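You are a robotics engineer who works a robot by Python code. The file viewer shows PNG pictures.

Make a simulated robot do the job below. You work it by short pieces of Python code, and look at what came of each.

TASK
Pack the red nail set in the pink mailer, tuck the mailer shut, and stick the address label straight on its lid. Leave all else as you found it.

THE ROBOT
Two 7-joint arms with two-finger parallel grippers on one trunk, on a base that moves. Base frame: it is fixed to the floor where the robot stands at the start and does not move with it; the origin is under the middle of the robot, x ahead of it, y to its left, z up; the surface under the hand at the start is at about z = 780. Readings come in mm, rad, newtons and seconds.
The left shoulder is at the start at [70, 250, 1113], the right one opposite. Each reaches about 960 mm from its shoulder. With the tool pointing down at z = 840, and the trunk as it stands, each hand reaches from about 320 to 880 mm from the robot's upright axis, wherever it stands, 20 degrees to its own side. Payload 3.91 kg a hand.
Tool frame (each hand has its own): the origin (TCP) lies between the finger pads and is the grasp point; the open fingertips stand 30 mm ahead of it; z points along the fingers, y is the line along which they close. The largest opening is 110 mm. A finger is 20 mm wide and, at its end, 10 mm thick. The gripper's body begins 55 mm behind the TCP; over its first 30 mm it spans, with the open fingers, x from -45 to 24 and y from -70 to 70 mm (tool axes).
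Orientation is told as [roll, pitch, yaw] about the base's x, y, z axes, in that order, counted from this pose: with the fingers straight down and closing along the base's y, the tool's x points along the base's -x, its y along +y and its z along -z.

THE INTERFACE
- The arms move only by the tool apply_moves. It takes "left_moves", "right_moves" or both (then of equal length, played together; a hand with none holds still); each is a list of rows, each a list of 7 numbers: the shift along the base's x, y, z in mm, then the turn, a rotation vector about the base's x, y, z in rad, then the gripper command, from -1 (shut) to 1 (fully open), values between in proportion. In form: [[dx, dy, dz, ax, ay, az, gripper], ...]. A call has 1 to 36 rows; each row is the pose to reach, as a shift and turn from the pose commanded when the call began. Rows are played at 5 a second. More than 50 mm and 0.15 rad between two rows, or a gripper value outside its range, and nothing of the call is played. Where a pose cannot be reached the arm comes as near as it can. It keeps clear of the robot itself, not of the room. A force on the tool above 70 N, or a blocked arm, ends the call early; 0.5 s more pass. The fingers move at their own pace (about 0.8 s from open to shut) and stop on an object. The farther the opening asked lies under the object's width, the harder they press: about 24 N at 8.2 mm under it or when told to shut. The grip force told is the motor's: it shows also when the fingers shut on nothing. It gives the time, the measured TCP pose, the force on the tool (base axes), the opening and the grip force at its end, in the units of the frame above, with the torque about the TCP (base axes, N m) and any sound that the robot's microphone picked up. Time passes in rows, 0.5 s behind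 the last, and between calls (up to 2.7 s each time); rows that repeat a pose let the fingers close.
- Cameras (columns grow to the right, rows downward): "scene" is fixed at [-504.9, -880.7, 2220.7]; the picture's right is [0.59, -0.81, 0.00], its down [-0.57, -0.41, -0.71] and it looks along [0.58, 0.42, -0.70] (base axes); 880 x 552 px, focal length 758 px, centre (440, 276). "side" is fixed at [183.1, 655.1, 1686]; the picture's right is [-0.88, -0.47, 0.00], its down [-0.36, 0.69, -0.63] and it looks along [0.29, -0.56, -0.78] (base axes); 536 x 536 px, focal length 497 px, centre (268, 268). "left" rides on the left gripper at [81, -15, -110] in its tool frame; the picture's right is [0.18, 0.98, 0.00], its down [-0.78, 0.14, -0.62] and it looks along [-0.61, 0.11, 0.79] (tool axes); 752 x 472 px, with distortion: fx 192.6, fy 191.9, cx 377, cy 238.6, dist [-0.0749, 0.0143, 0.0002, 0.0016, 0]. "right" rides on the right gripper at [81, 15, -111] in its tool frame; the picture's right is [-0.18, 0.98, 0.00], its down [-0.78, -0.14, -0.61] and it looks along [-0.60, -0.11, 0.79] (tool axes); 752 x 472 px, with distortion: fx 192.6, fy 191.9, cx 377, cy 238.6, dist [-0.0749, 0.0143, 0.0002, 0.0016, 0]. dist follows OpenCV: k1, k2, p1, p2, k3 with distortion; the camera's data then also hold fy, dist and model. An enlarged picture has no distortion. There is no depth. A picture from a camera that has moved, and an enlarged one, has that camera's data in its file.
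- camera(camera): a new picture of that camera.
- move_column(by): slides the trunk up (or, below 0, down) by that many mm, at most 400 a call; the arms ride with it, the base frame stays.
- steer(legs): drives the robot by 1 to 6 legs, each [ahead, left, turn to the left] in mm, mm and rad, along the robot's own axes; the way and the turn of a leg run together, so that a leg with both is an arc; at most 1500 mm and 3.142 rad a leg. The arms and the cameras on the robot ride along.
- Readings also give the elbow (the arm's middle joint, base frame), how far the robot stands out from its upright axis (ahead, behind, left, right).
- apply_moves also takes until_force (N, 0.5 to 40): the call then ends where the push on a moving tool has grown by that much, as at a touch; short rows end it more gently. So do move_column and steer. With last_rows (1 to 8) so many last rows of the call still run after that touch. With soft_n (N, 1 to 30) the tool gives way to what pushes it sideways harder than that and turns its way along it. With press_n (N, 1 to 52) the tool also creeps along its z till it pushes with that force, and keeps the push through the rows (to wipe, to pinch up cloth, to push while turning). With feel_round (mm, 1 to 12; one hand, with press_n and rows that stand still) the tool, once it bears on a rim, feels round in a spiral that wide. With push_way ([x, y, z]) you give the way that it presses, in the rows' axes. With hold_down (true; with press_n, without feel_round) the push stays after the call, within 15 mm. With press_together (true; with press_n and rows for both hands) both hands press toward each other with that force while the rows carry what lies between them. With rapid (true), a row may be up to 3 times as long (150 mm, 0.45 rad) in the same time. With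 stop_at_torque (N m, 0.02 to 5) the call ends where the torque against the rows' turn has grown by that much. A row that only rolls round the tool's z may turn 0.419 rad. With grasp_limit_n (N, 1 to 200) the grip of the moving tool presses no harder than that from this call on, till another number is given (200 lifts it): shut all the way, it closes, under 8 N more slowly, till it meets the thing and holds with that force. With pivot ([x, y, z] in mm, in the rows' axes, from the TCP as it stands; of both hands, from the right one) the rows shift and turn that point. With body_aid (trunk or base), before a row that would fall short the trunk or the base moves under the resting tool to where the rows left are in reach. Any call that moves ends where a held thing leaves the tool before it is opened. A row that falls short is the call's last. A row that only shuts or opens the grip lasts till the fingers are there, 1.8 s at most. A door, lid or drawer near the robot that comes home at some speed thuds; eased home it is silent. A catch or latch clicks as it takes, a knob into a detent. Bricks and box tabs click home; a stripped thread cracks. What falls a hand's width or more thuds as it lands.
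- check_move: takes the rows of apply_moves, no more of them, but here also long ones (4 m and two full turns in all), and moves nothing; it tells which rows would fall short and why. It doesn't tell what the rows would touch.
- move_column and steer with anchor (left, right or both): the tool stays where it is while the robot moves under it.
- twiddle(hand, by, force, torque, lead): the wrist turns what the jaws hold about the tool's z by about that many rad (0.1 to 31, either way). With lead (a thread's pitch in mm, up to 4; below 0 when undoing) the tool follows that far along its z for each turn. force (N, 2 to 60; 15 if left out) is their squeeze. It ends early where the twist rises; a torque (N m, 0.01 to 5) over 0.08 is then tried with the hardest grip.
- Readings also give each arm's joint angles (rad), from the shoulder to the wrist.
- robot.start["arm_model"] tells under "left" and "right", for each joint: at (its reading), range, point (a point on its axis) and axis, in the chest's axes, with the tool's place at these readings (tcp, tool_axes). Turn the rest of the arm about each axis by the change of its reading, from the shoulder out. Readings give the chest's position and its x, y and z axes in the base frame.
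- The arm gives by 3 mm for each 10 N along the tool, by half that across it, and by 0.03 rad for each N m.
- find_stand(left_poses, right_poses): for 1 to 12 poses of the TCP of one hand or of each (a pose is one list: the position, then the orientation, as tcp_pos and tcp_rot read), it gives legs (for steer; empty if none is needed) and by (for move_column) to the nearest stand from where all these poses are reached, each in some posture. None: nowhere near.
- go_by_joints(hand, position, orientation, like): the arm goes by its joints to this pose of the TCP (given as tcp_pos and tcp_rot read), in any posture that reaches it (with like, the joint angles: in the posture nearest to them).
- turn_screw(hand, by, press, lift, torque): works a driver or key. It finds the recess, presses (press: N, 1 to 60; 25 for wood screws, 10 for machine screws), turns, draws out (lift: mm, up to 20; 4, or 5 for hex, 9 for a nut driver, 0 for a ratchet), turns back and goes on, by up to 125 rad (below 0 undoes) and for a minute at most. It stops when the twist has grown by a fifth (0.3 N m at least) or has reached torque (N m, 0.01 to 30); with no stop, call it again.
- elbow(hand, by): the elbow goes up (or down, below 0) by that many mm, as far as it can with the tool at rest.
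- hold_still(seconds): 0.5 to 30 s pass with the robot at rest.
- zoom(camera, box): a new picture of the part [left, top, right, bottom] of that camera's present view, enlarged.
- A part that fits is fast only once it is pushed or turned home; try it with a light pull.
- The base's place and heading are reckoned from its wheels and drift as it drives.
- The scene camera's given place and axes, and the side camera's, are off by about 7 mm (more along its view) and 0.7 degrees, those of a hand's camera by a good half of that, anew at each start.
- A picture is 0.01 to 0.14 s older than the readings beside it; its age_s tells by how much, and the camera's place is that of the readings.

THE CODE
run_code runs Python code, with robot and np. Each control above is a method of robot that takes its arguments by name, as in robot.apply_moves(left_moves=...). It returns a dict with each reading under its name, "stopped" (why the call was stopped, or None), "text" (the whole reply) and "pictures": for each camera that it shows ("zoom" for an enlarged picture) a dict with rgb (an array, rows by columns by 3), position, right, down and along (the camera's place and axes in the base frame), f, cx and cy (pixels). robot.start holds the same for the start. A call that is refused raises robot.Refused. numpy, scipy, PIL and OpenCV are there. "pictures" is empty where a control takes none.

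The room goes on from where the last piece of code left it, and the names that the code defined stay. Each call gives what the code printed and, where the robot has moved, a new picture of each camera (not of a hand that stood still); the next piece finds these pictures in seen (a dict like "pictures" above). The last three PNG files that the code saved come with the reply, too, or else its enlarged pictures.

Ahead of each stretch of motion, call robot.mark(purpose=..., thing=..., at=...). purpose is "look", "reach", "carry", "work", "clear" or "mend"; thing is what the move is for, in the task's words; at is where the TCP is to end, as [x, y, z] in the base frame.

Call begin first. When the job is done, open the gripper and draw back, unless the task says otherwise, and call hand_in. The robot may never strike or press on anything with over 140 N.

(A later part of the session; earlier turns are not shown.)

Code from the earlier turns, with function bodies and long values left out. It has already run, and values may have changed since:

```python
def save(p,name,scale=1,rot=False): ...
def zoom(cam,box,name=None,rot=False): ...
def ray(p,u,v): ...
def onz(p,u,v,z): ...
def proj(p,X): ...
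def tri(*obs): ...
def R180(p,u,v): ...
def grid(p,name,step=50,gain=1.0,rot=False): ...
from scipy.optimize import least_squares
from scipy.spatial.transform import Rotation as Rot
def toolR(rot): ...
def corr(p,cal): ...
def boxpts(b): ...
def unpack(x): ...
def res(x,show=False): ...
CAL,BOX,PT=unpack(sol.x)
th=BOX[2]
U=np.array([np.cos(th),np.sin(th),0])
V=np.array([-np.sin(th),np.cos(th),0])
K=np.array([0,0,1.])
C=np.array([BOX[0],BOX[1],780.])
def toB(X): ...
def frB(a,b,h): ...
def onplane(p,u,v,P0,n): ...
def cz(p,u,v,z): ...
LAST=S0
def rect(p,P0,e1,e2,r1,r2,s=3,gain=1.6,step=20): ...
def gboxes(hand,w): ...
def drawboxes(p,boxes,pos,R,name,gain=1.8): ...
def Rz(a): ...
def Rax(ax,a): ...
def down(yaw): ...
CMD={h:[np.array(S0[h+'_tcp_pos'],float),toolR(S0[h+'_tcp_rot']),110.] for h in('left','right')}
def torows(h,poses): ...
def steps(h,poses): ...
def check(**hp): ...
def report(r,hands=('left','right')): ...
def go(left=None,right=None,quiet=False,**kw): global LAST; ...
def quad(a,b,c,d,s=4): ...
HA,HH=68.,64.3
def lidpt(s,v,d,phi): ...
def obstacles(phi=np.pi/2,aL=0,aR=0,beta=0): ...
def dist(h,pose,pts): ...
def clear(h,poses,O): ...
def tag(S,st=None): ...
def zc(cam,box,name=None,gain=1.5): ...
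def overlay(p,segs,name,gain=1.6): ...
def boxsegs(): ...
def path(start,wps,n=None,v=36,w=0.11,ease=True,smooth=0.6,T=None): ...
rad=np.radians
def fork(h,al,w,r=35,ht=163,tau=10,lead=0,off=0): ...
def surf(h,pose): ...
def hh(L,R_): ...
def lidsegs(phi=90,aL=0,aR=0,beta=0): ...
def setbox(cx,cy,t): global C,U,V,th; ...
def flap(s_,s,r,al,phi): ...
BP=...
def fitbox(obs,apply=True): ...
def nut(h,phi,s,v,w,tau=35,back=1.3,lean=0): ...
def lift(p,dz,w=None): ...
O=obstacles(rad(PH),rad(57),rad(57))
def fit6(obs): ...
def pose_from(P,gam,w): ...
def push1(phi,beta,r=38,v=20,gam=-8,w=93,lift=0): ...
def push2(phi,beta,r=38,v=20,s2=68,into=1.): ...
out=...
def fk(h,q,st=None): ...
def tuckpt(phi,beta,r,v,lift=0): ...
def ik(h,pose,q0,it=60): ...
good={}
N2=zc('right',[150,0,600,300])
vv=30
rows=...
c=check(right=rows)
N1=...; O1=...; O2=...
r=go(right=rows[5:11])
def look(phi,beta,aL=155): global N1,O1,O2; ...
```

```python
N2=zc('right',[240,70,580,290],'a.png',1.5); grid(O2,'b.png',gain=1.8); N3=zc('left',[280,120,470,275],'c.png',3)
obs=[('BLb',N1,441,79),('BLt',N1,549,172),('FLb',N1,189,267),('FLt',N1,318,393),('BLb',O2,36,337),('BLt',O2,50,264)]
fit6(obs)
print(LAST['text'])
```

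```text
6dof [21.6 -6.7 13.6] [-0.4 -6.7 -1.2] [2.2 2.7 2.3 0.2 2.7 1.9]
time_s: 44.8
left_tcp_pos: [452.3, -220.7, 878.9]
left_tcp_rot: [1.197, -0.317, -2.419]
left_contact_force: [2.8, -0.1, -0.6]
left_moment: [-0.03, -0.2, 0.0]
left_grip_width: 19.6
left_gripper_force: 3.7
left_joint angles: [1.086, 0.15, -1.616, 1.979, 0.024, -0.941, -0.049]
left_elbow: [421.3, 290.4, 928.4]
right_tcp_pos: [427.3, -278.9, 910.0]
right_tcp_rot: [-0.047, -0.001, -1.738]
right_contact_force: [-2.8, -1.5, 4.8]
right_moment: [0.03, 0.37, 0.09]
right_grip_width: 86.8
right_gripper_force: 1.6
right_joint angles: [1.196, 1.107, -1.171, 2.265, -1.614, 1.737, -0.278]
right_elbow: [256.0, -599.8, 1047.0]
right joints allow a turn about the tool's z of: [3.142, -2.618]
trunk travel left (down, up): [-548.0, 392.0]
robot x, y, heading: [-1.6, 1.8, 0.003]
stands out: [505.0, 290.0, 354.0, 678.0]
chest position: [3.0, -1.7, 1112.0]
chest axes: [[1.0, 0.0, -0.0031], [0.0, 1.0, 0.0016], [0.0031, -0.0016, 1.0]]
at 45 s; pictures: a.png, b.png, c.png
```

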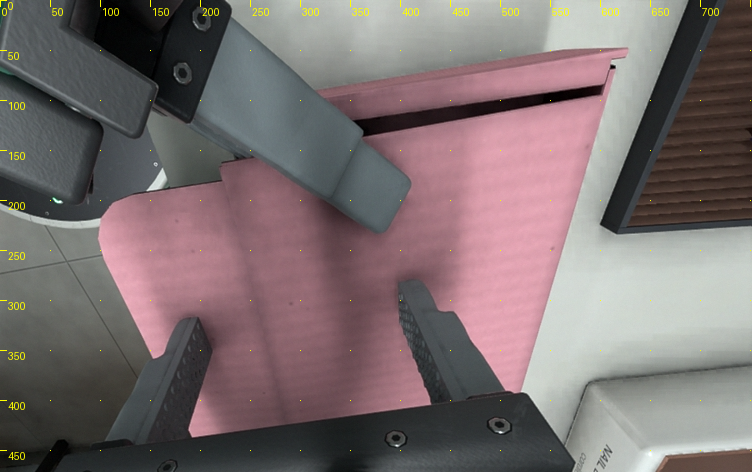

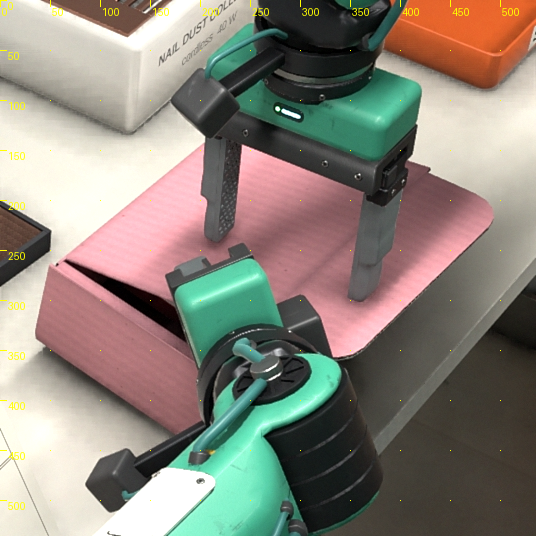

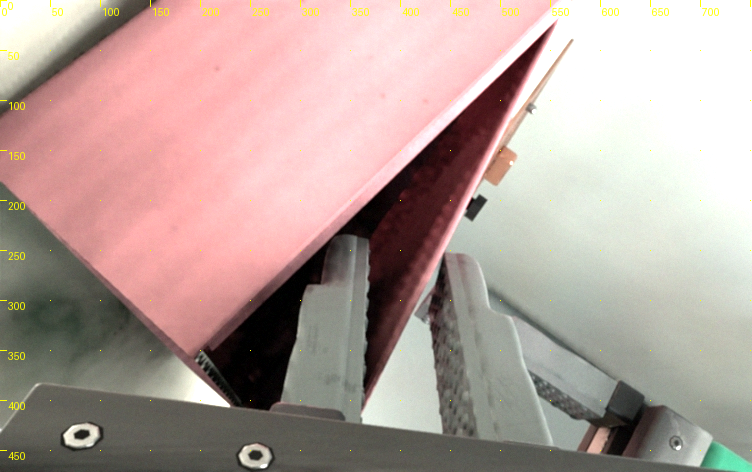

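```python
def lidloc(s,v,d,phi): return np.array([HA-s*np.cos(phi)-d*np.sin(phi),v,HH+s*np.sin(phi)-d*np.cos(phi)])
def locpt(k,phi,beta):
    if isinstance(k,str): return np.array(BP[k],float)
    if k[0]=='lid': return lidloc(k[1],k[2],-1.3,phi)
    r_,v_=k[1:]; return lidloc(134+r_*np.cos(beta)+2.6*np.sin(beta),v_,1.3+r_*np.sin(beta)-2.6*np.cos(beta),phi)
def fitall(obs,x0=(0,0,0,0,0,0,25,40),ground=True):
    B0=np.array([U,V,K]).T
    def W(x,k): return x[:3]+Rot.from_rotvec(rad(x[3:6])).as_matrix()@locpt(k,rad(x[6]),rad(x[7]))
    def f(x):
        r=[]
        for k,p,u,v in obs:
            o,d=ray(corr(p,CAL),u,v)
            if not isinstance(k,str) and k[2] is None:
                a=C+B0@W(x,(k[0],k[1],-50)); b=C+B0@W(x,(k[0],k[1],50)); n=np.cross(b-a,d); r+=[(a-o)@n/np.linalg.norm(n),0,0]
            else: e=C+B0@W(x,k)-o; r+=list(e-d*(e@d))
        if ground: r+=[2*min(W(x,k)[2] for k in('FLb','FRb','BLb','BRb')),0,0]
        return r
    s=least_squares(f,np.array(x0,float),loss='soft_l1'); x=s.x
    print('pos',x[:3],'rot',x[3:6],'phi,beta',x[6:],'res',np.linalg.norm(np.reshape(f(x),(-1,3)),axis=1))
    print({str(k):W(x,k) for k in('FLb','FRb','BLb','BRb',('lid',0,30),('lid',134,30),('tuck',57,30))})
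    return x
obs=[('BLb',N1,441,79),('BLt',N1,549,172),('FLb',N1,189,267),('FLt',N1,318,393),('BLb',O2,36,337),('BLt',O2,50,264),('BLt',N2,628,48),
 (('lid',135,97),N2,219,162),(('lid',135,97),O1,303,238),(('lid',135,-97),O2,430,166),(('tuck',57,None),N2,102,260),(('tuck',57,None),N2,150,356),(('tuck',57,None),O1,400,467),(('tuck',57,None),O1,255,325),(('tuck',57,None),O2,480,243),(('tuck',57,None),O2,385,340),(('lid',134,None),N2,285,415),(('lid',134,None),O1,555,455)]
X1=fitall(obs,(20,-5,10,0,-7,0,20,35))
for h in('left','right'):
    Rm=toolR(LAST[h+'_tcp_rot']); t=np.array(LAST[h+'_tcp_pos']); w=LAST[h+'_grip_width']
    print(h,[toB(t+Rm@[0,s*w/2,30]) for s in(-1,1)])
```

```text
pos [18.2 -3.5 11.2] rot [ 1.2 -7.1 -2.2] phi,beta [13.9  5.6] res [2.4 1.2 4.4 2.  2.2 3.3 2.5 0.7 1.6 3.3 0.1 0.4 0.5 3.6 1.8 4.6 0.5 0.4 0.4]
{'FLb': array([-46.8, 108.2,   5.2]), 'FRb': array([ -54.7, -109.6,    0.2]), 'BLb': array([ 91.1, 102.7,  22.2]), 'BRb': array([  83.2, -115.1,   17.3]), "('lid', 0, 30)": array([78.9, 22.7, 85.3]), "('lid', 134, 30)": array([-54. ,  27.1, 101.3]), "('tuck', 57, 30)": array([-111.2,   29.2,  102.5])}
left [array([-5.1, 71.4, 79.8]), array([ 4. , 71.3, 97.2])]
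right [array([-79.6,  29.5, 102.1]), array([ 7.1, 30. , 98. ])]
at 45 s; pictures: none, as the robot has not moved
```

```python
C_old=C.copy(); th_old=th
c2=frB(6,-3,0); setbox(c2[0],c2[1],th)
def push3(phi,beta,r=40,v=33,s2=68,into=1.,lift=0,roll=0):
    P=tuckpt(phi,beta,r,v,lift); Q=lidpt(s2,v,-1.3+into,rad(phi)); e=Q-P
    p=pose_from(P,np.arctan2(e@K,e@U),np.linalg.norm(e))
    if roll:
        m=(P+Q)/2; Rm=Rax(e,rad(roll)); piv=m-9*V; p=[piv+Rm@(p[0]-piv),Rm@p[1],p[2]]
    return p
tgt=push3(25,0,into=0,lift=3); print(toB(tgt[0]),tgt[2])
rows=path(CMD['right'],[tgt],n=7)
print(steps('right',rows),check(right=rows),hh([CMD['left']]*7,rows),ik('right',tgt,LAST['right_joint angles']).round(2).tolist())
```

```text
[-27.1  33.  144.7] 106.03697468336223
(7, np.float64(4.0), 0.08) every row is in reach (25.6, 0) [1.22, 1.0, -1.19, 1.98, -1.27, 1.91, -0.36]
at 45 s; pictures: scene, side
```

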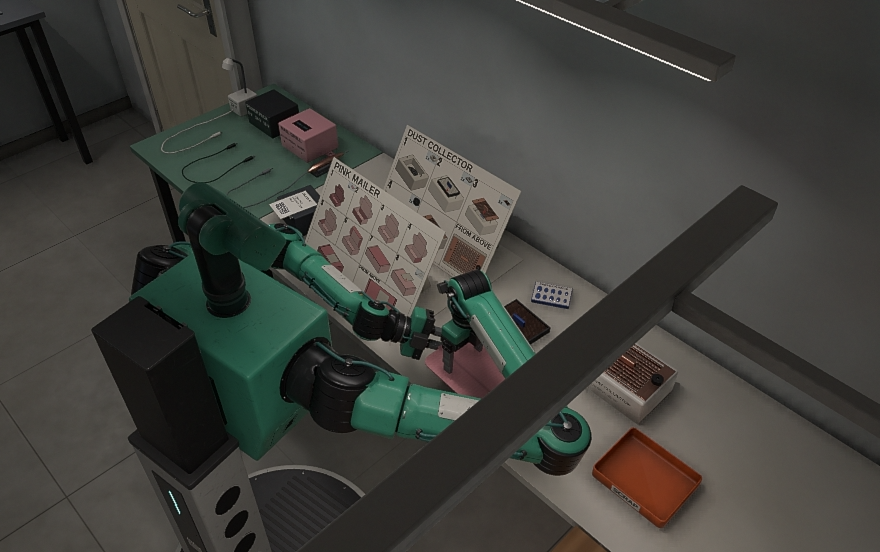

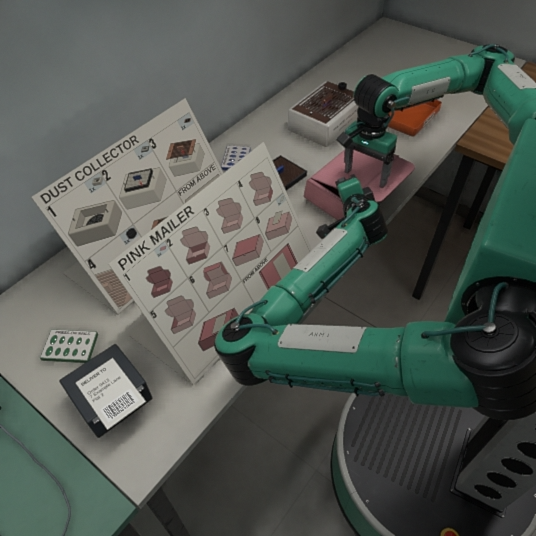

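```python
robot.mark(purpose='mend',thing='pink mailer',at=tgt[0].tolist())
r=go(right=rows); report(r,['left'])
N1=zc('left',[175,30,525,280],'a.png',1.8); N2=zc('right',[240,60,560,290],'b.png',1.5); O2=zc('side',[295,115,425,245],'c.png',1.8); O1=zc('scene',[410,300,520,410])
```

```text
t 46.1 stopped: stopped in row 5 (left hand): the held thing left the tool; the commanded pose is now the measured one {}
  right [435.2, -279.9, 918.5] B [-32.9  33.2 138.5] [-0.294, -0.003, -1.744] F [0.2, -0.5, 1.2] M [-0.01, -0.01, 0.06] w 101.6 0.1 elbow [278.2, -587.3, 1044.4] q [1.213, 1.044, -1.164, 2.101, -1.4, 1.845, -0.323]
t 46.1 stopped: stopped in row 5 (left hand): the held thing left the tool; the commanded pose is now the measured one {}
  left [450.9, -219.3, 880.4] B [-27.9  95.6 100.4] [1.192, -0.32, -2.421] F [0.3, 1.0, -0.3] M [0.03, -0.04, -0.01] w 19.0 0.7 elbow [422.8, 288.0, 925.3] q [1.087, 0.15, -1.616, 1.984, 0.03, -0.944, -0.049]
at 46 s; pictures: scene, right, side, a.png, b.png, c.png
```

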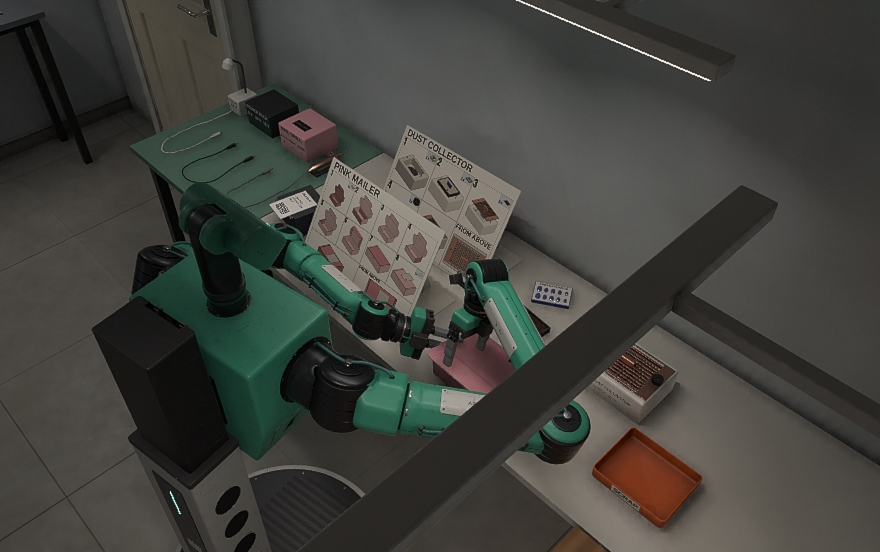

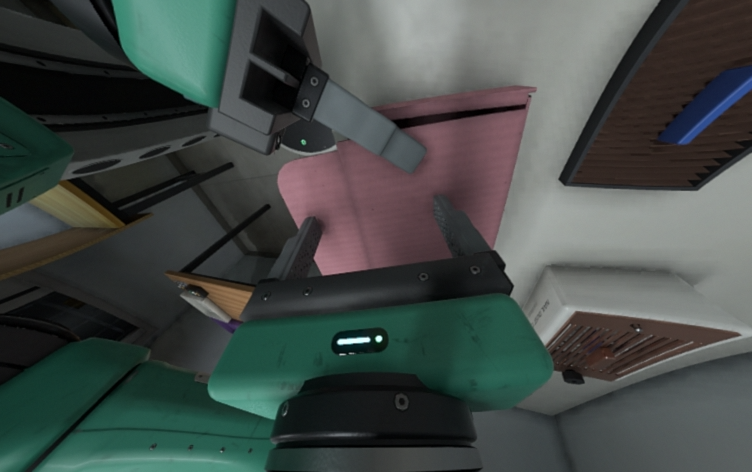

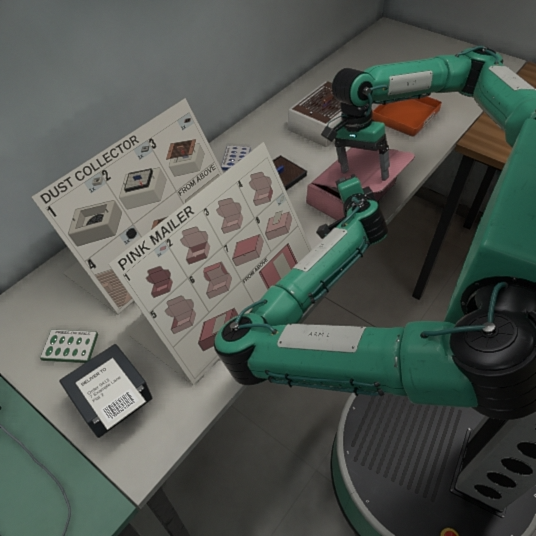

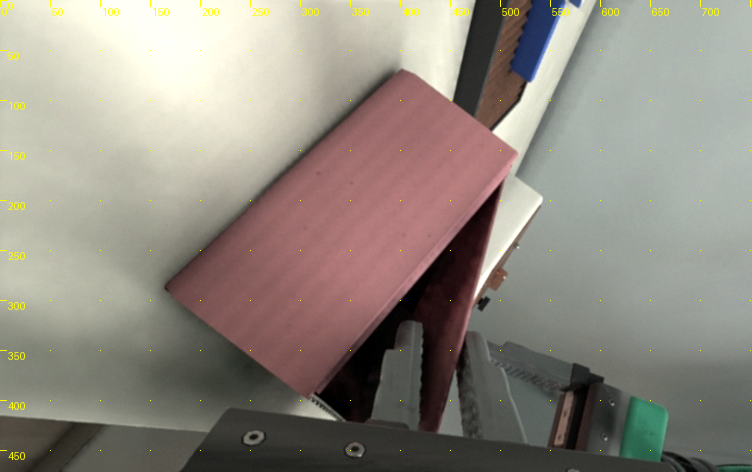

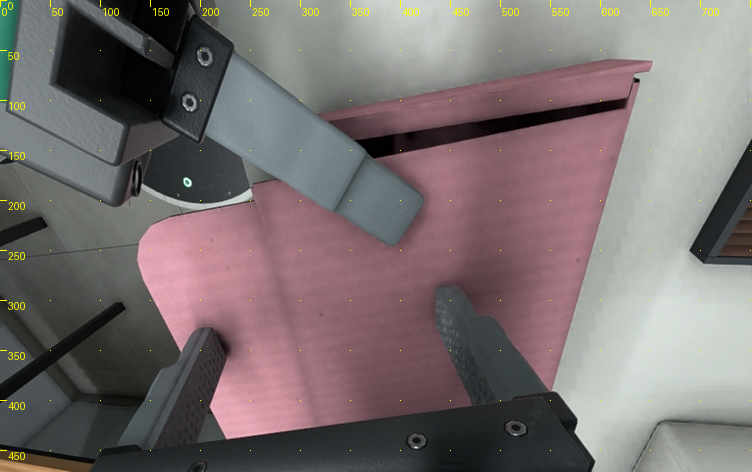

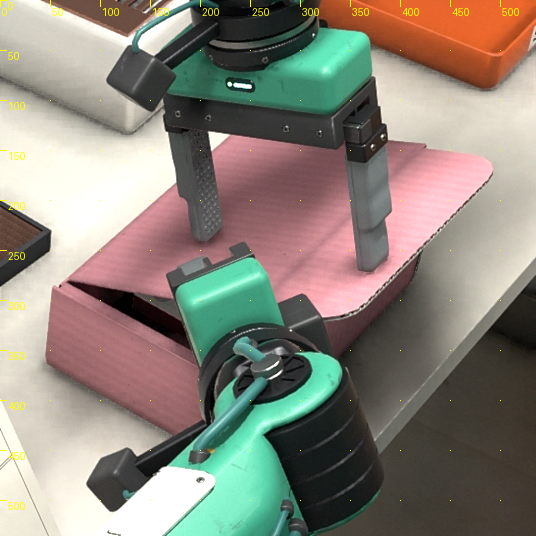

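```python
CMD['right'][2]=101.6
obs=[('BLb',N1,401,68),('BLt',N1,518,151),('FLb',N1,165,287),('FLt',N1,308,398),('BLb',O2,46,361),('BLt',O2,51,285),('BLt',N2,652,61),('BLb',N2,607,59),('FRb',O2,414,276),
 (('lid',135,97),N2,252,184),(('lid',135,-97),O2,427,143),(('tuck',57,None),N2,139,265),(('tuck',57,None),N2,225,437),(('tuck',57,None),O2,485,189),(('tuck',57,None),O2,375,300),(('lid',134,None),N2,315,420),(('lid',0,None),N2,625,130),(('lid',0,None),N2,555,380)]
X1=fitall(obs,(5,-2,0,0,0,0,22,2))
def tips(h,st=None):
    st=st or LAST; Rm=toolR(st[h+'_tcp_rot']); t=np.array(st[h+'_tcp_pos']); w=st[h+'_grip_width']
    return [toB(t+Rm@[0,s*w/2,30]) for s in(-1,1)]
print(tips('left'),tips('right'))
print(toB(CMD['left'][0]),[toB(p['position']-p['toolR']@np.array([81.3,s*15.2,-110.5])) for p,s in((N1,-1),(N2,1))])
grid(O1,'a.png',gain=2); N3=zc('left',[320,150,440,265],'b.png',3.5)
```

```text
pos [ 4.8 -2.   4.2] rot [ 0.5 -1.7 -0.6] phi,beta [20.   3.5] res [2.6 0.7 4.2 3.1 2.4 4.2 2.  1.6 1.8 1.1 1.6 0.4 2.1 0.2 0.2 2.4 3.6 3.1 2.3]
{'FLb': array([-63.6, 107.8,   3.2]), 'FRb': array([ -65.8, -110.2,    1.1]), 'BLb': array([ 75.4, 106.3,   7.3]), 'BRb': array([  73.1, -111.7,    5.2]), "('lid', 0, 30)": array([71.6, 26.7, 72. ]), "('lid', 134, 30)": array([-55.6,  27.6, 114.1]), "('tuck', 57, 30)": array([-110.9,   28.1,  128.8])}
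[array([-12.8,  75.5,  81.5]), array([-3.9, 75.4, 98.2])] [array([-90.2,  33.1, 124.5]), array([ 7.1, 33.1, 95.1])]
[-27.9  94.5 101.4] [array([-27.6,  92.7, 102. ]), array([-32.8,  33.3, 140.2])]
at 46 s; pictures: a.png, b.png
```

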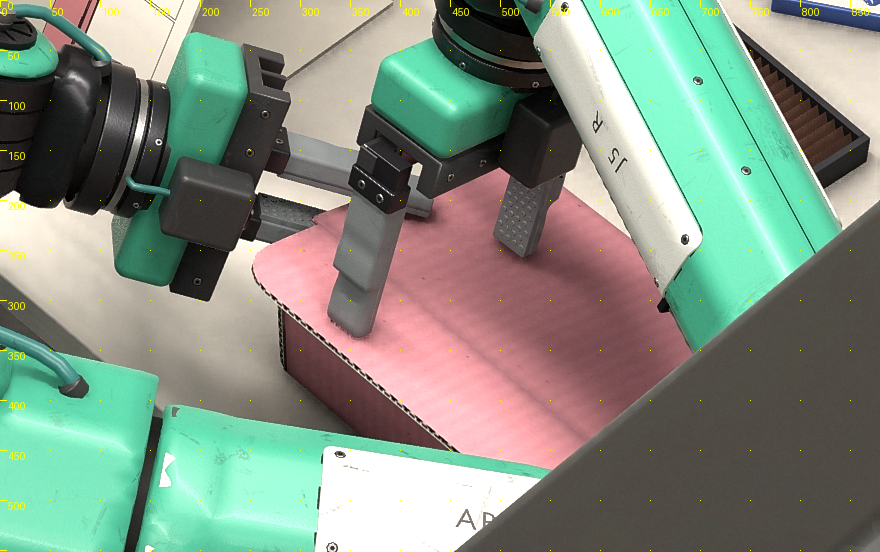

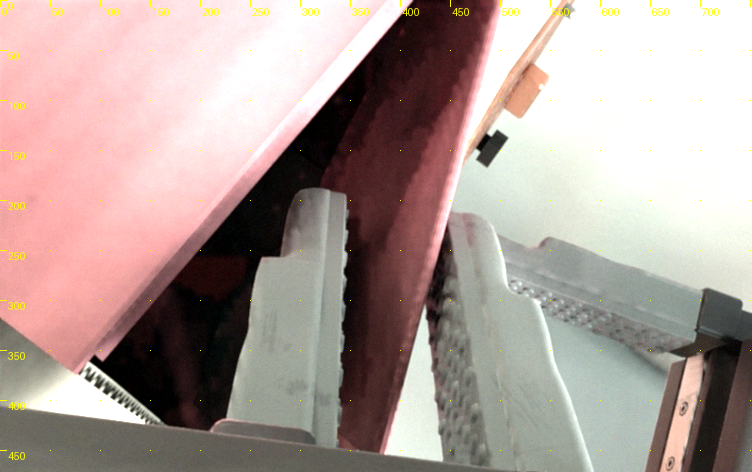

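```python
obs2=obs[4:]+[('FLb',O1,284,372),(('lid',135,97),O1,312,217),(('tuck',57,None),O1,455,450),(('tuck',57,None),O1,280,298),(('lid',134,None),O1,560,428)]
X1=fitall(obs2,(5,-2,0,0,0,0,22,2))
print(toB(cz(O2,46,361,780)),toB(cz(O2,51,285,843)),toB(cz(O1,284,372,780)),toB(cz(N2,607,59,780)),toB(cz(N2,652,61,843)))
print('L upper tip corners in right cam',[toB(cz(N2,u,v,780+z)) for u,v,z in((395,245,108),(423,200,101))])
Rm=toolR(LAST['left_tcp_rot']); print([toB(np.array(LAST['left_tcp_pos'])+Rm@[x,17.5,30]) for x in(-10,10)])
```

```text
pos [ 4.4 -2.8  3.2] rot [-0.5 -2.1 -0.8] phi,beta [20.6  1.9] res [2.6 4.7 0.9 0.5 2.  0.6 2.  0.5 0.3 1.2 0.6 1.5 2.5 2.3 1.5 1.2 0.3 2.5 2.9 0.4]
{'FLb': array([-63.6, 107.1,  -0.2]), 'FRb': array([ -66.5, -110.8,    1.7]), 'BLb': array([ 75.3, 105.3,   4.8]), 'BRb': array([  72.4, -112.7,    6.7]), "('lid', 0, 30)": array([70.9, 26.9, 70.9]), "('lid', 134, 30)": array([-56.1,  29. , 113.6]), "('tuck', 57, 30)": array([-110.8,   29.9,  129.9])}
[ 80.3 102.5   0. ] [ 80.8 102.2  63. ] [-64.1 105.3  -0. ] [ 76.1 104.7   0. ] [ 73.7 105.1  63. ]
L upper tip corners in right cam [array([ -7. ,  66.9, 108. ]), array([  3.,  80., 101.])]
[array([ -6. ,  68. , 108.4]), array([  5.9,  82.8, 102.2])]
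at 46 s; pictures: none, as the robot has not moved
```

```python
c2=frB(3.5,-3,0); setbox(c2[0],c2[1],th-0.012)
def rotabout(p,pt,ax,ang,w=None):
    Rm=Rax(ax,ang); return [pt+Rm@(p[0]-pt),Rm@p[1],p[2] if w is None else w]
L0=[CMD['left'][0].copy(),CMD['left'][1].copy(),19.]
tipc=L0[0]+30*L0[1][:,2]; midp=tipc+15*(-np.cos(rad(28))*U+np.sin(rad(28))*K); mb=toB(midp); ph0=np.degrees(np.arctan2(mb[2]-HH,HA-mb[0]))+.75
print(toB(tipc),mb,ph0)
L1=rotabout(L0,midp,V,rad(ph0+18-28))
def Lat(phi,w=0): return rotabout(L1,frB(HA,0,HH),V,rad(phi-ph0),w)
print([toB(x[0]).tolist() for x in(L0,L1,Lat(28))])
for p in(ph0,28): print(clear('left',[Lat(p,18)],obstacles(rad(p),rad(160),rad(90),rad(112))))
print([(b,dist('left',Lat(28,18),obstacles(rad(28),beta=rad(b))['tuck'])) for b in(0,20,40,60,90,112,120)])
for v_,ro in((36,0),(25,0),(45,15),(45,25)):
    print(v_,ro,[hh([Lat(p,18)],[push3(p,b,r=38,v=v_,roll=ro)])[0] for p,b in((21,0),(25,30),(28,60),(28,110),(19,110))])
```

```text
[-12.7  77.3  91. ] [-25.9  77.3  98. ] 20.489165114966596
[[-32.58107818575296, 97.1265351848822, 101.41837891264618], [-31.84602473826855, 97.1265351848822, 102.57724256495771], [-25.98600277649177, 97.1265351848822, 115.30007094611562]]
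{'walls': (13.9, 3, 0), 'lid': (-0.2, 0, 0), 'tuck': (0.4, 3, 0), 'flapL': (1.8, 3, 0), 'flapR': (168.2, 1, 0), 'card': (36.4, 7, 0)}
{'walls': (24.5, 1, 0), 'lid': (-0.2, 0, 0), 'tuck': (0.4, 3, 0), 'flapL': (1.8, 3, 0), 'flapR': (168.2, 1, 0), 'card': (37.2, 7, 0)}
[(0, (7.4, 3)), (20, (7.4, 3)), (40, (7.4, 3)), (60, (7.4, 3)), (90, (4.1, 3)), (112, (0.4, 3)), (120, (-1.1, 3))]
36 0 [29.9, 28.3, 19.0, 5.8, 5.8]
25 0 [39.3, 37.8, 22.0, 12.3, 12.3]
45 15 [25.0, 23.7, 22.1, 20.6, 20.6]
45 25 [25.2, 24.2, 23.2, 21.9, 21.9]
at 46 s; pictures: none, as the robot has not moved
```

```python
lead=L1[0]+L1[1]@np.array([-10,0,30.])
Lt=rotabout(L1,lead,L1[1][:,1],rad(7))
if toB(Lt[0])[1]<toB(L1[0])[1]: Lt=rotabout(L1,lead,L1[1][:,1],rad(-7))
es0=-np.cos(rad(ph0))*U+np.sin(rad(ph0))*K
Lt[0]=Lt[0]-2*es0+1.0*K
L1=Lt
for p in(ph0,28): print(clear('left',[Lat(p,17)],obstacles(rad(p),rad(160),rad(90),rad(112))))
Lr=path(CMD['left'],[Lat(ph0,19)],n=4); Rr=path(CMD['right'],[push3(ph0+.5,1,r=39,v=36,into=-2)],n=4)
for x in Rr: x[2]=102
print(hh(Lr,Rr),steps('left',Lr),steps('right',Rr),toB(CMD['right'][0]),toB(Rr[-1][0]),push3(ph0+.5,1,r=39,v=36,into=-2)[2])
if clear('left',[Lat(28,17),Lat(ph0,17)],{'card':O['card']})['card'][0]>12:
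    robot.mark(purpose='mend',thing="pink mailer's lid",at=L1[0].tolist())
    r=go(left=Lr+[Lat(ph0,0)],right=Rr+[Rr[-1]])
    look(ph0,1)
```

```text
{'walls': (12.2, 3, 0), 'lid': (-0.5, 0, 0), 'tuck': (5.1, 3, 0), 'flapL': (0.7, 1, 0), 'flapR': (168.2, 1, 0), 'card': (14.9, 7, 0)}
{'walls': (24.3, 1, 0), 'lid': (-0.5, 0, 0), 'tuck': (5.1, 3, 0), 'flapL': (0.7, 1, 0), 'flapR': (168.2, 1, 0), 'card': (15.6, 7, 0)}
(28.0, 3) (4, np.float64(1.7), 0.068) (4, np.float64(1.0), 0.015) [-36.8  35.7 138.5] [-33.9  36.  137.5] 105.07893976936283
t 48.3 stopped: None {}
  left [457.2, -219.5, 883.6] B [-26.3  99.2 103.6] [1.114, -0.48, -2.489] F [1.9, -2.6, 6.7] M [-0.38, -0.69, 0.08] w 12.1 19.4 elbow [430.5, 305.7, 946.3] q [1.14, 0.194, -1.593, 1.951, 0.257, -0.749, -0.058]
  right [438.3, -279.0, 919.5] B [-33.9  37.2 139.5] [-0.339, 0.0, -1.753] F [-0.1, -1.2, 1.4] M [-0.01, 0.03, -0.01] w 101.6 0.2 elbow [280.9, -583.5, 1042.6] q [1.21, 1.033, -1.166, 2.068, -1.368, 1.857, -0.326]
at 48 s; pictures: scene, left, side, a.png, b.png, c.png
```

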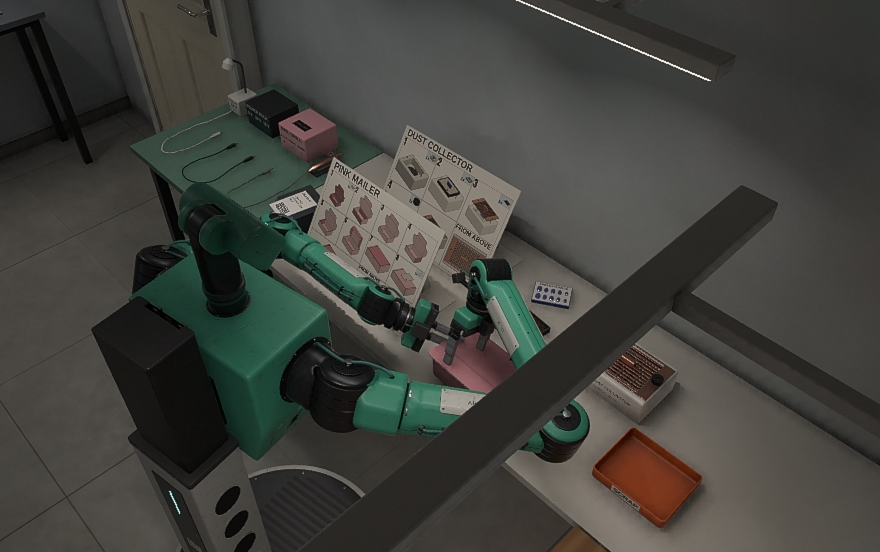

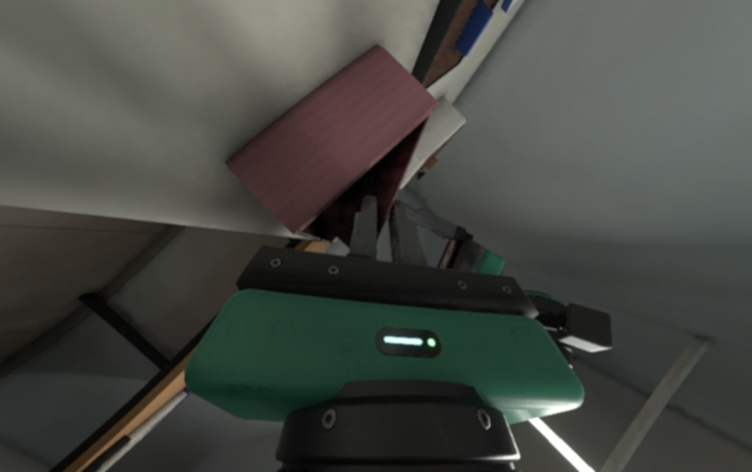

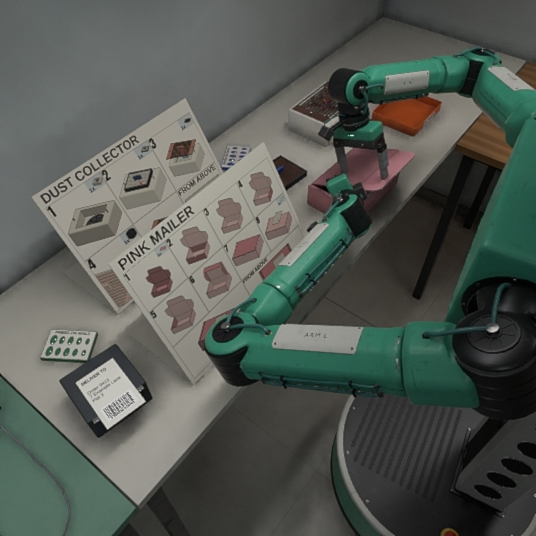

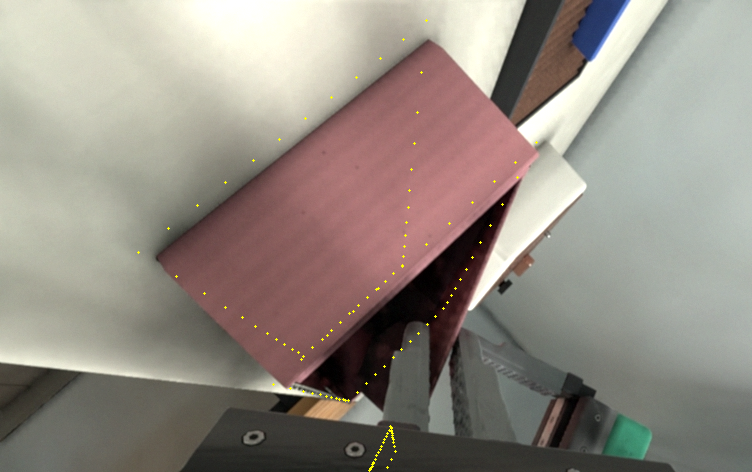

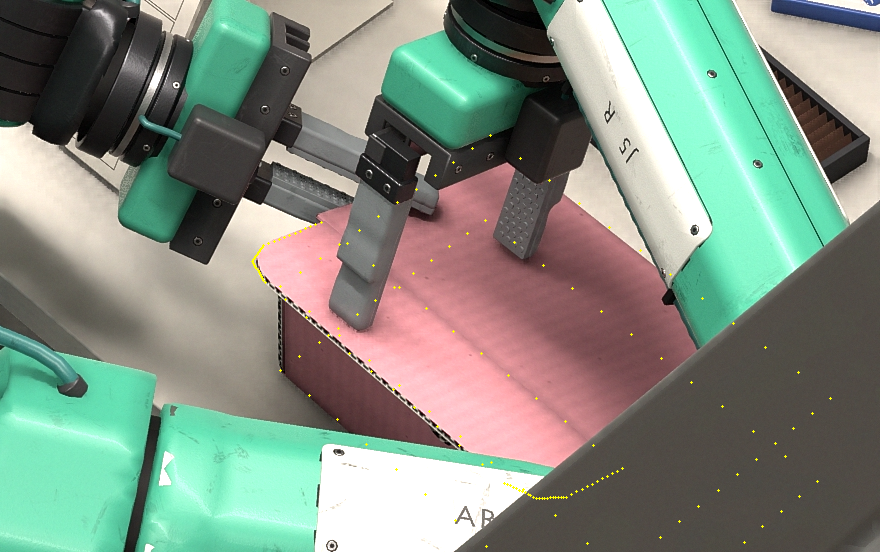

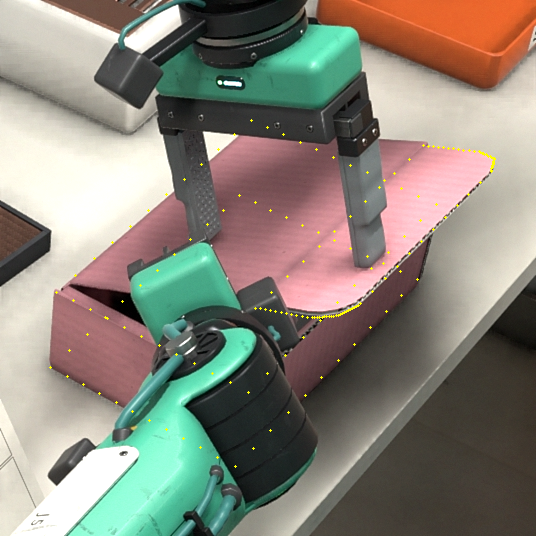

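```python
seq=[(21,6),(21.7,12),(22.6,19),(23.6,26),(24.6,34),(25.6,42),(26.5,50),(27.3,57),(28,64)]
Lr=[Lat(p) for p,b in seq]; Rr=[push3(p,b,r=39,v=36,into=min(2.5,b/8),lift=-min(2.5,b/6),roll=12*b/64) for p,b in seq]
print(hh([Lat(p,12) for p,b in seq],Rr),steps('right',Rr),[round(x[2]) for x in Rr])
robot.mark(purpose='work',thing="pink mailer's tuck flap",at=push3(28,110,r=39,v=36,roll=12)[0].tolist())
r=go(left=Lr,right=Rr); look(28,64)
```

```text
(28.9, 6) (9, np.float64(3.5), 0.042) [105, 105, 104, 103, 101, 99, 96, 93, 90]
t 50.5 stopped: None {}
  left [463.2, -219.7, 894.5] B [-20.4 100.1 114.5] [1.007, -0.561, -2.439] F [0.1, -2.2, 1.0] M [-0.55, -0.95, -0.03] w 13.0 22.4 elbow [440.5, 305.0, 968.6] q [1.204, 0.19, -1.588, 1.936, 0.44, -0.738, -0.049]
  right [437.6, -285.4, 913.3] B [-33.4  30.8 133.3] [-0.106, 0.208, -1.779] F [-0.9, 0.1, 7.1] M [0.01, 0.36, 0.01] w 90.9 0.7 elbow [219.7, -617.5, 1049.5] q [1.121, 1.201, -1.089, 2.21, -1.491, 1.559, -0.398]
at 51 s; pictures: scene, right, left, side, a.png, b.png, c.png
```

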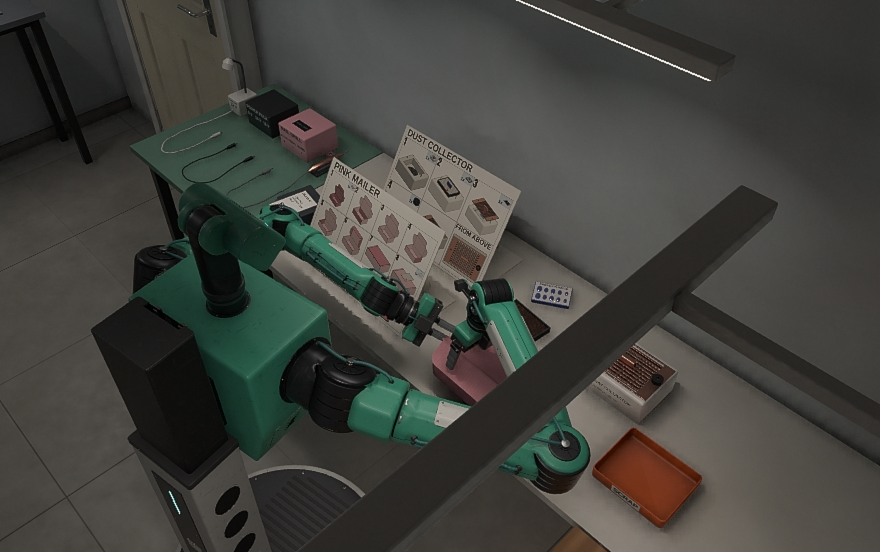

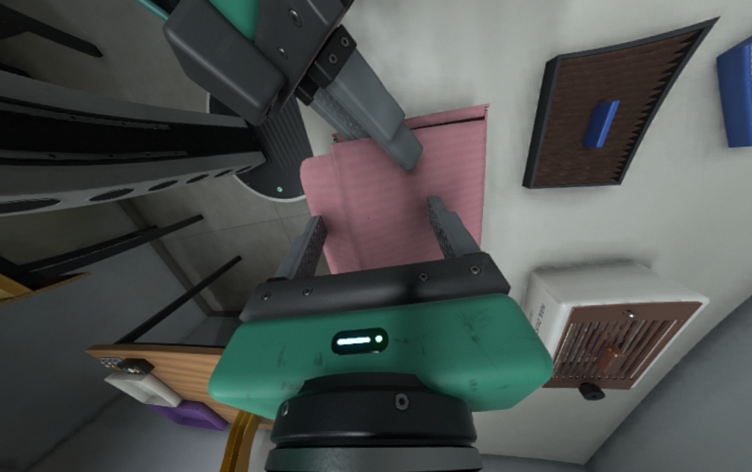

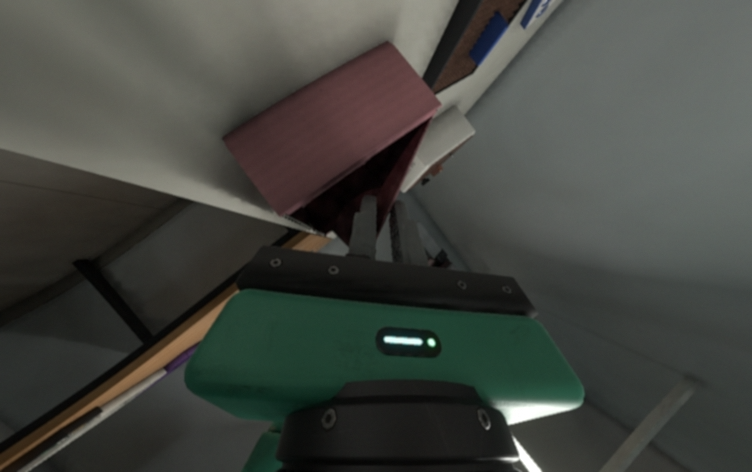

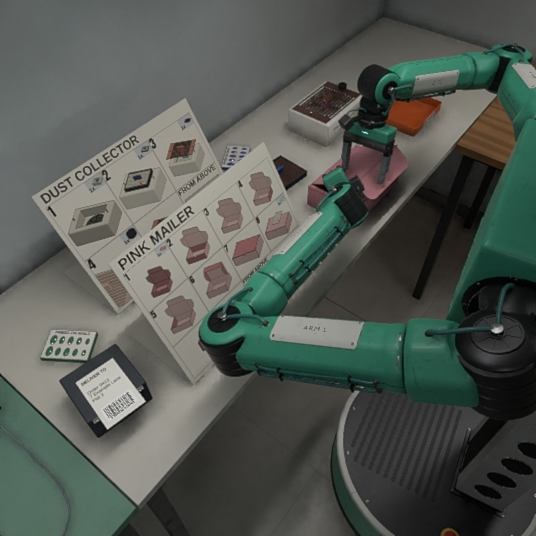

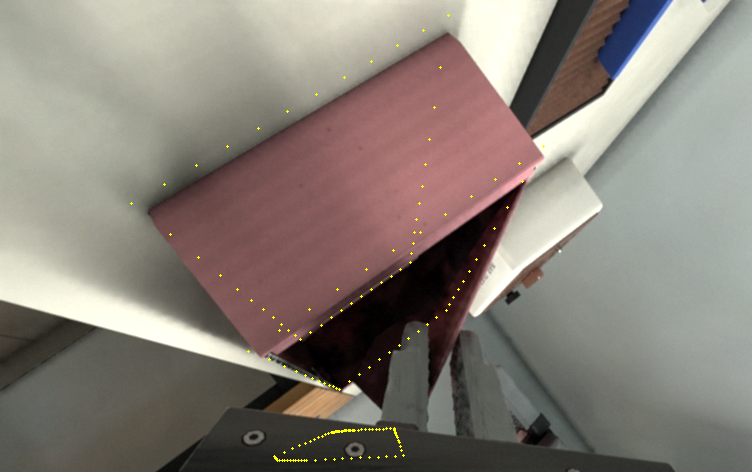

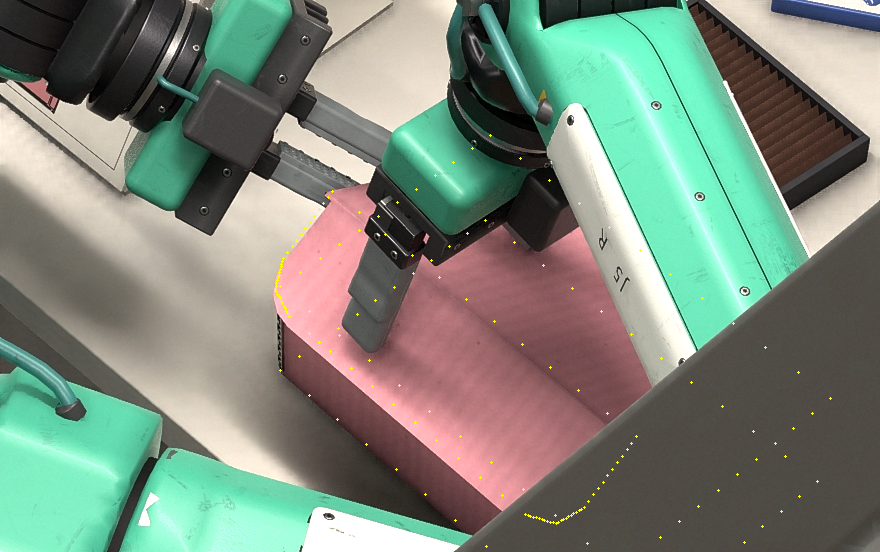

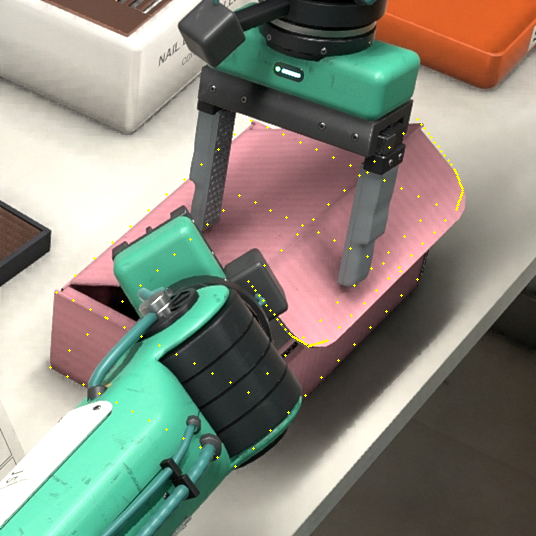

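```python
seq=[(28.5,70),(29,77),(29.5,84),(29.7,91),(29.7,97),(29.7,103),(29.5,108),(29,112)]
Lr=[Lat(p) for p,b in seq]; Rr=[push3(p-.7,b,r=39,v=36,into=2.5,lift=-2.5,roll=12) for p,b in seq]
print(hh([Lat(p,12) for p,b in seq],Rr),steps('right',Rr),[round(x[2]) for x in Rr],clear('left',Lr,{'card':O['card']}))
r=go(left=Lr,right=Rr); look(28.3,112); print(tips('right'))
```

```text
(28.1, 6) (8, np.float64(1.9), 0.037) [88, 84, 80, 76, 73, 69, 66, 63] {'card': (15.6, 7, 0)}
t 52.4 stopped: None {}
  left [462.3, -222.5, 895.2] B [-20.8  97.2 115.2] [0.986, -0.577, -2.426] F [1.2, -1.4, 5.2] M [-0.38, -0.78, 0.28] w 12.8 21.3 elbow [441.5, 305.7, 973.6] q [1.216, 0.188, -1.585, 1.929, 0.476, -0.735, -0.051]
  right [442.4, -287.1, 906.2] B [-28.4  30.  126.2] [0.122, 0.212, -1.724] F [-4.1, 2.2, 5.0] M [0.04, 0.12, 0.01] w 63.8 1.0 elbow [196.9, -622.4, 1051.1] q [1.084, 1.251, -1.091, 2.309, -1.705, 1.438, -0.386]
[array([-56.6,  36.2,  93.3]), array([  6.7,  36.6, 100.9])]
at 52 s; pictures: scene, right, side, a.png, b.png, c.png
```

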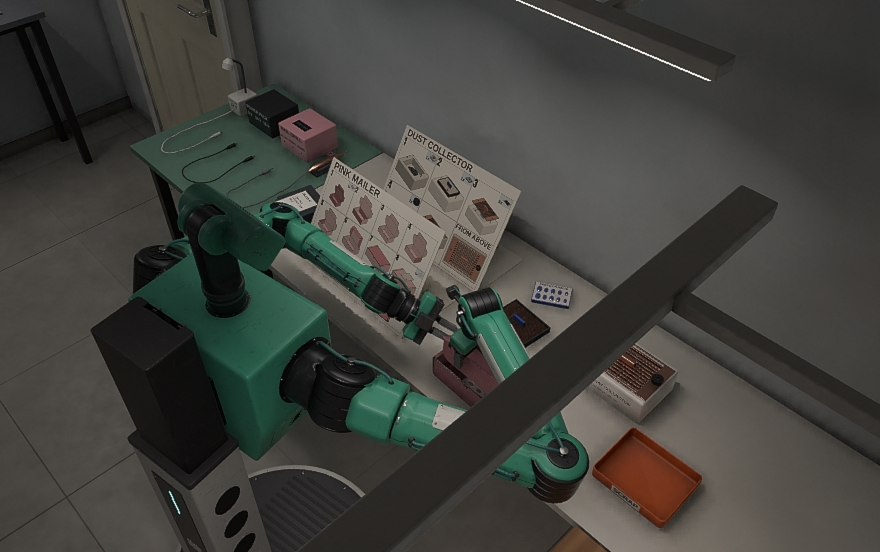

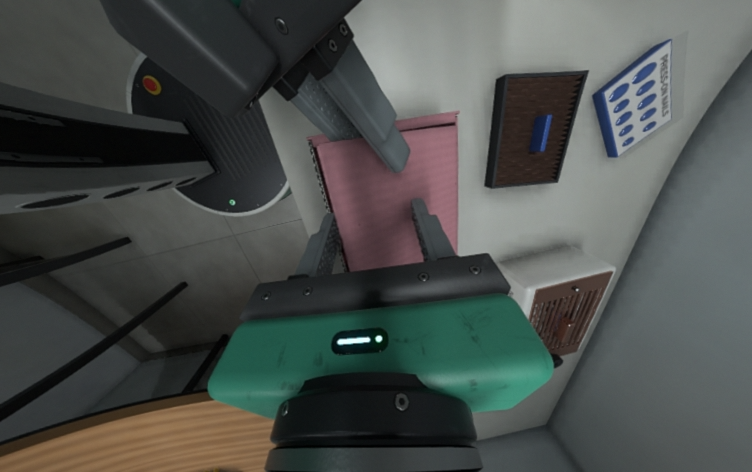

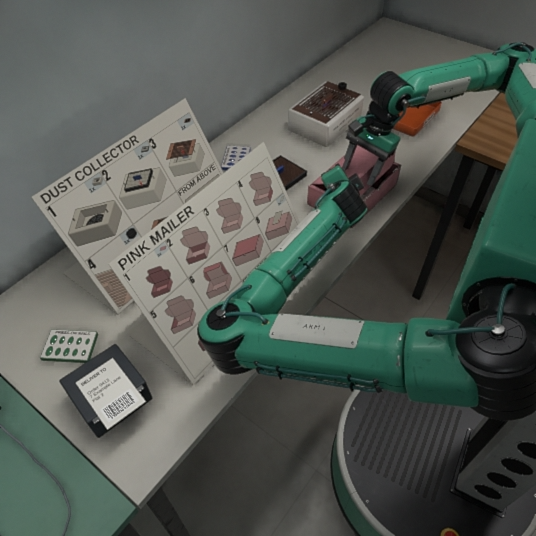

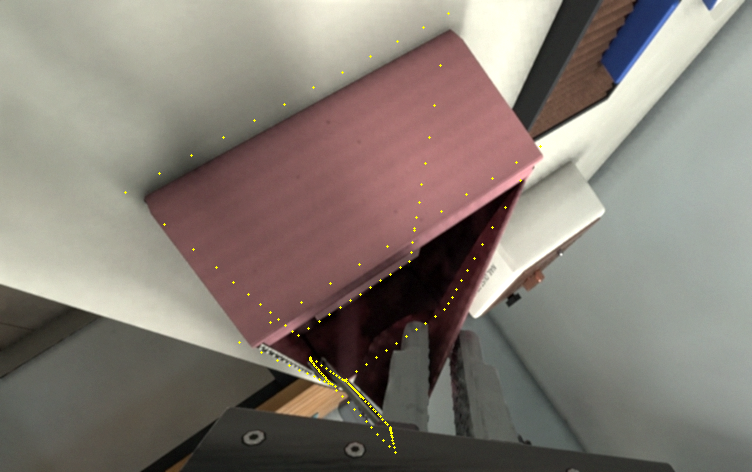

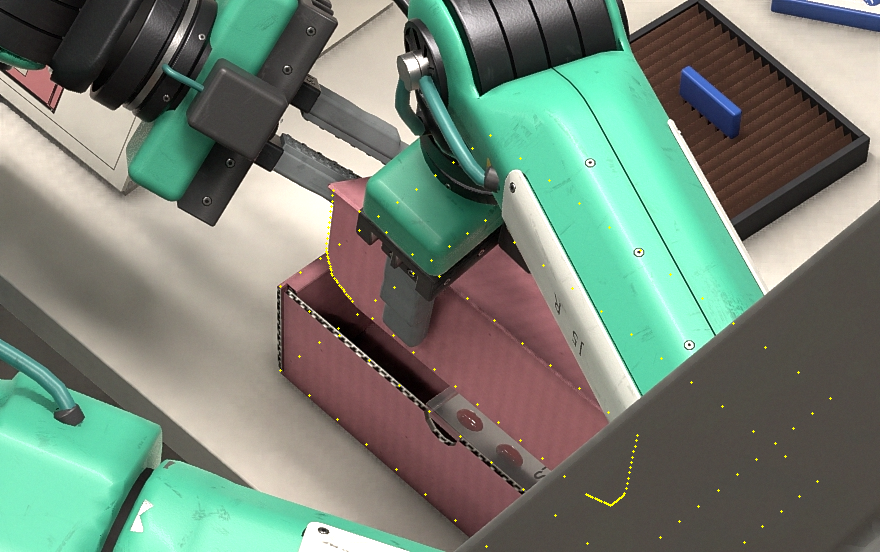

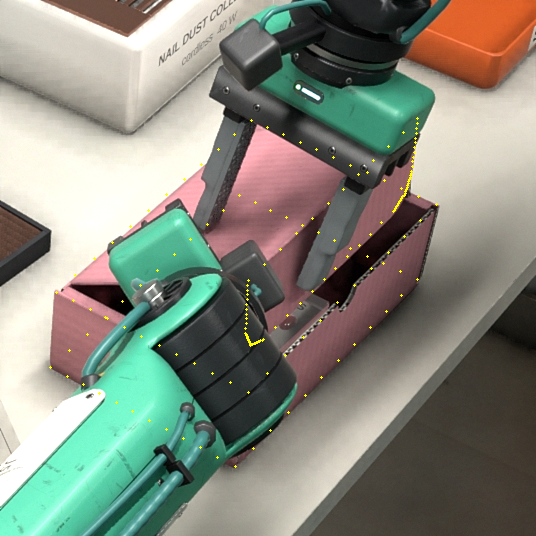

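```python
seq=[(28,112),(26,112),(23.8,111.5),(21.6,111),(20,110),(19,109)]
Lr=[Lat(p) for p,b in seq]; Rr=[push3(p-.5,b,r=39,v=36,into=2.5,lift=-2.5,roll=12) for p,b in seq]
for x in Rr: x[2]=64
Ow={'walls':obstacles()['walls']}
print(hh([Lat(p,12) for p,b in seq],Rr),clear('right',Rr,Ow),clear('left',[Lat(19,13),Lat(19,24)],Ow))
robot.mark(purpose='work',thing="pink mailer's tuck flap",at=Rr[-1][0].tolist())
r=go(left=Lr,right=Rr); look(18.5,109); print(tips('right'))
```

```text
(28.0, 4) {'walls': (1.1, 1, 5)} {'walls': (7.0, 3, 1)}
t 53.9 stopped: None {}
  left [456.7, -218.9, 880.2] B [-26.9  99.7 100.2] [1.143, -0.461, -2.503] F [2.4, -2.2, 7.6] M [-0.51, -0.87, 0.02] w 12.4 20.6 elbow [425.2, 310.1, 932.6] q [1.11, 0.197, -1.59, 1.953, 0.202, -0.747, -0.065]
  right [433.6, -285.9, 889.0] B [-37.3  29.6 109. ] [0.289, 0.206, -1.693] F [-1.8, -0.3, 4.0] M [-0.03, -0.18, 0.0] w 64.7 3.6 elbow [180.1, -631.9, 1054.3] q [1.012, 1.302, -1.119, 2.414, -1.937, 1.323, -0.326]
[array([-60.2,  35.9,  71.8]), array([ 2. , 36.1, 89.9])]
at 54 s; pictures: scene, right, left, side, a.png, b.png, c.png
```

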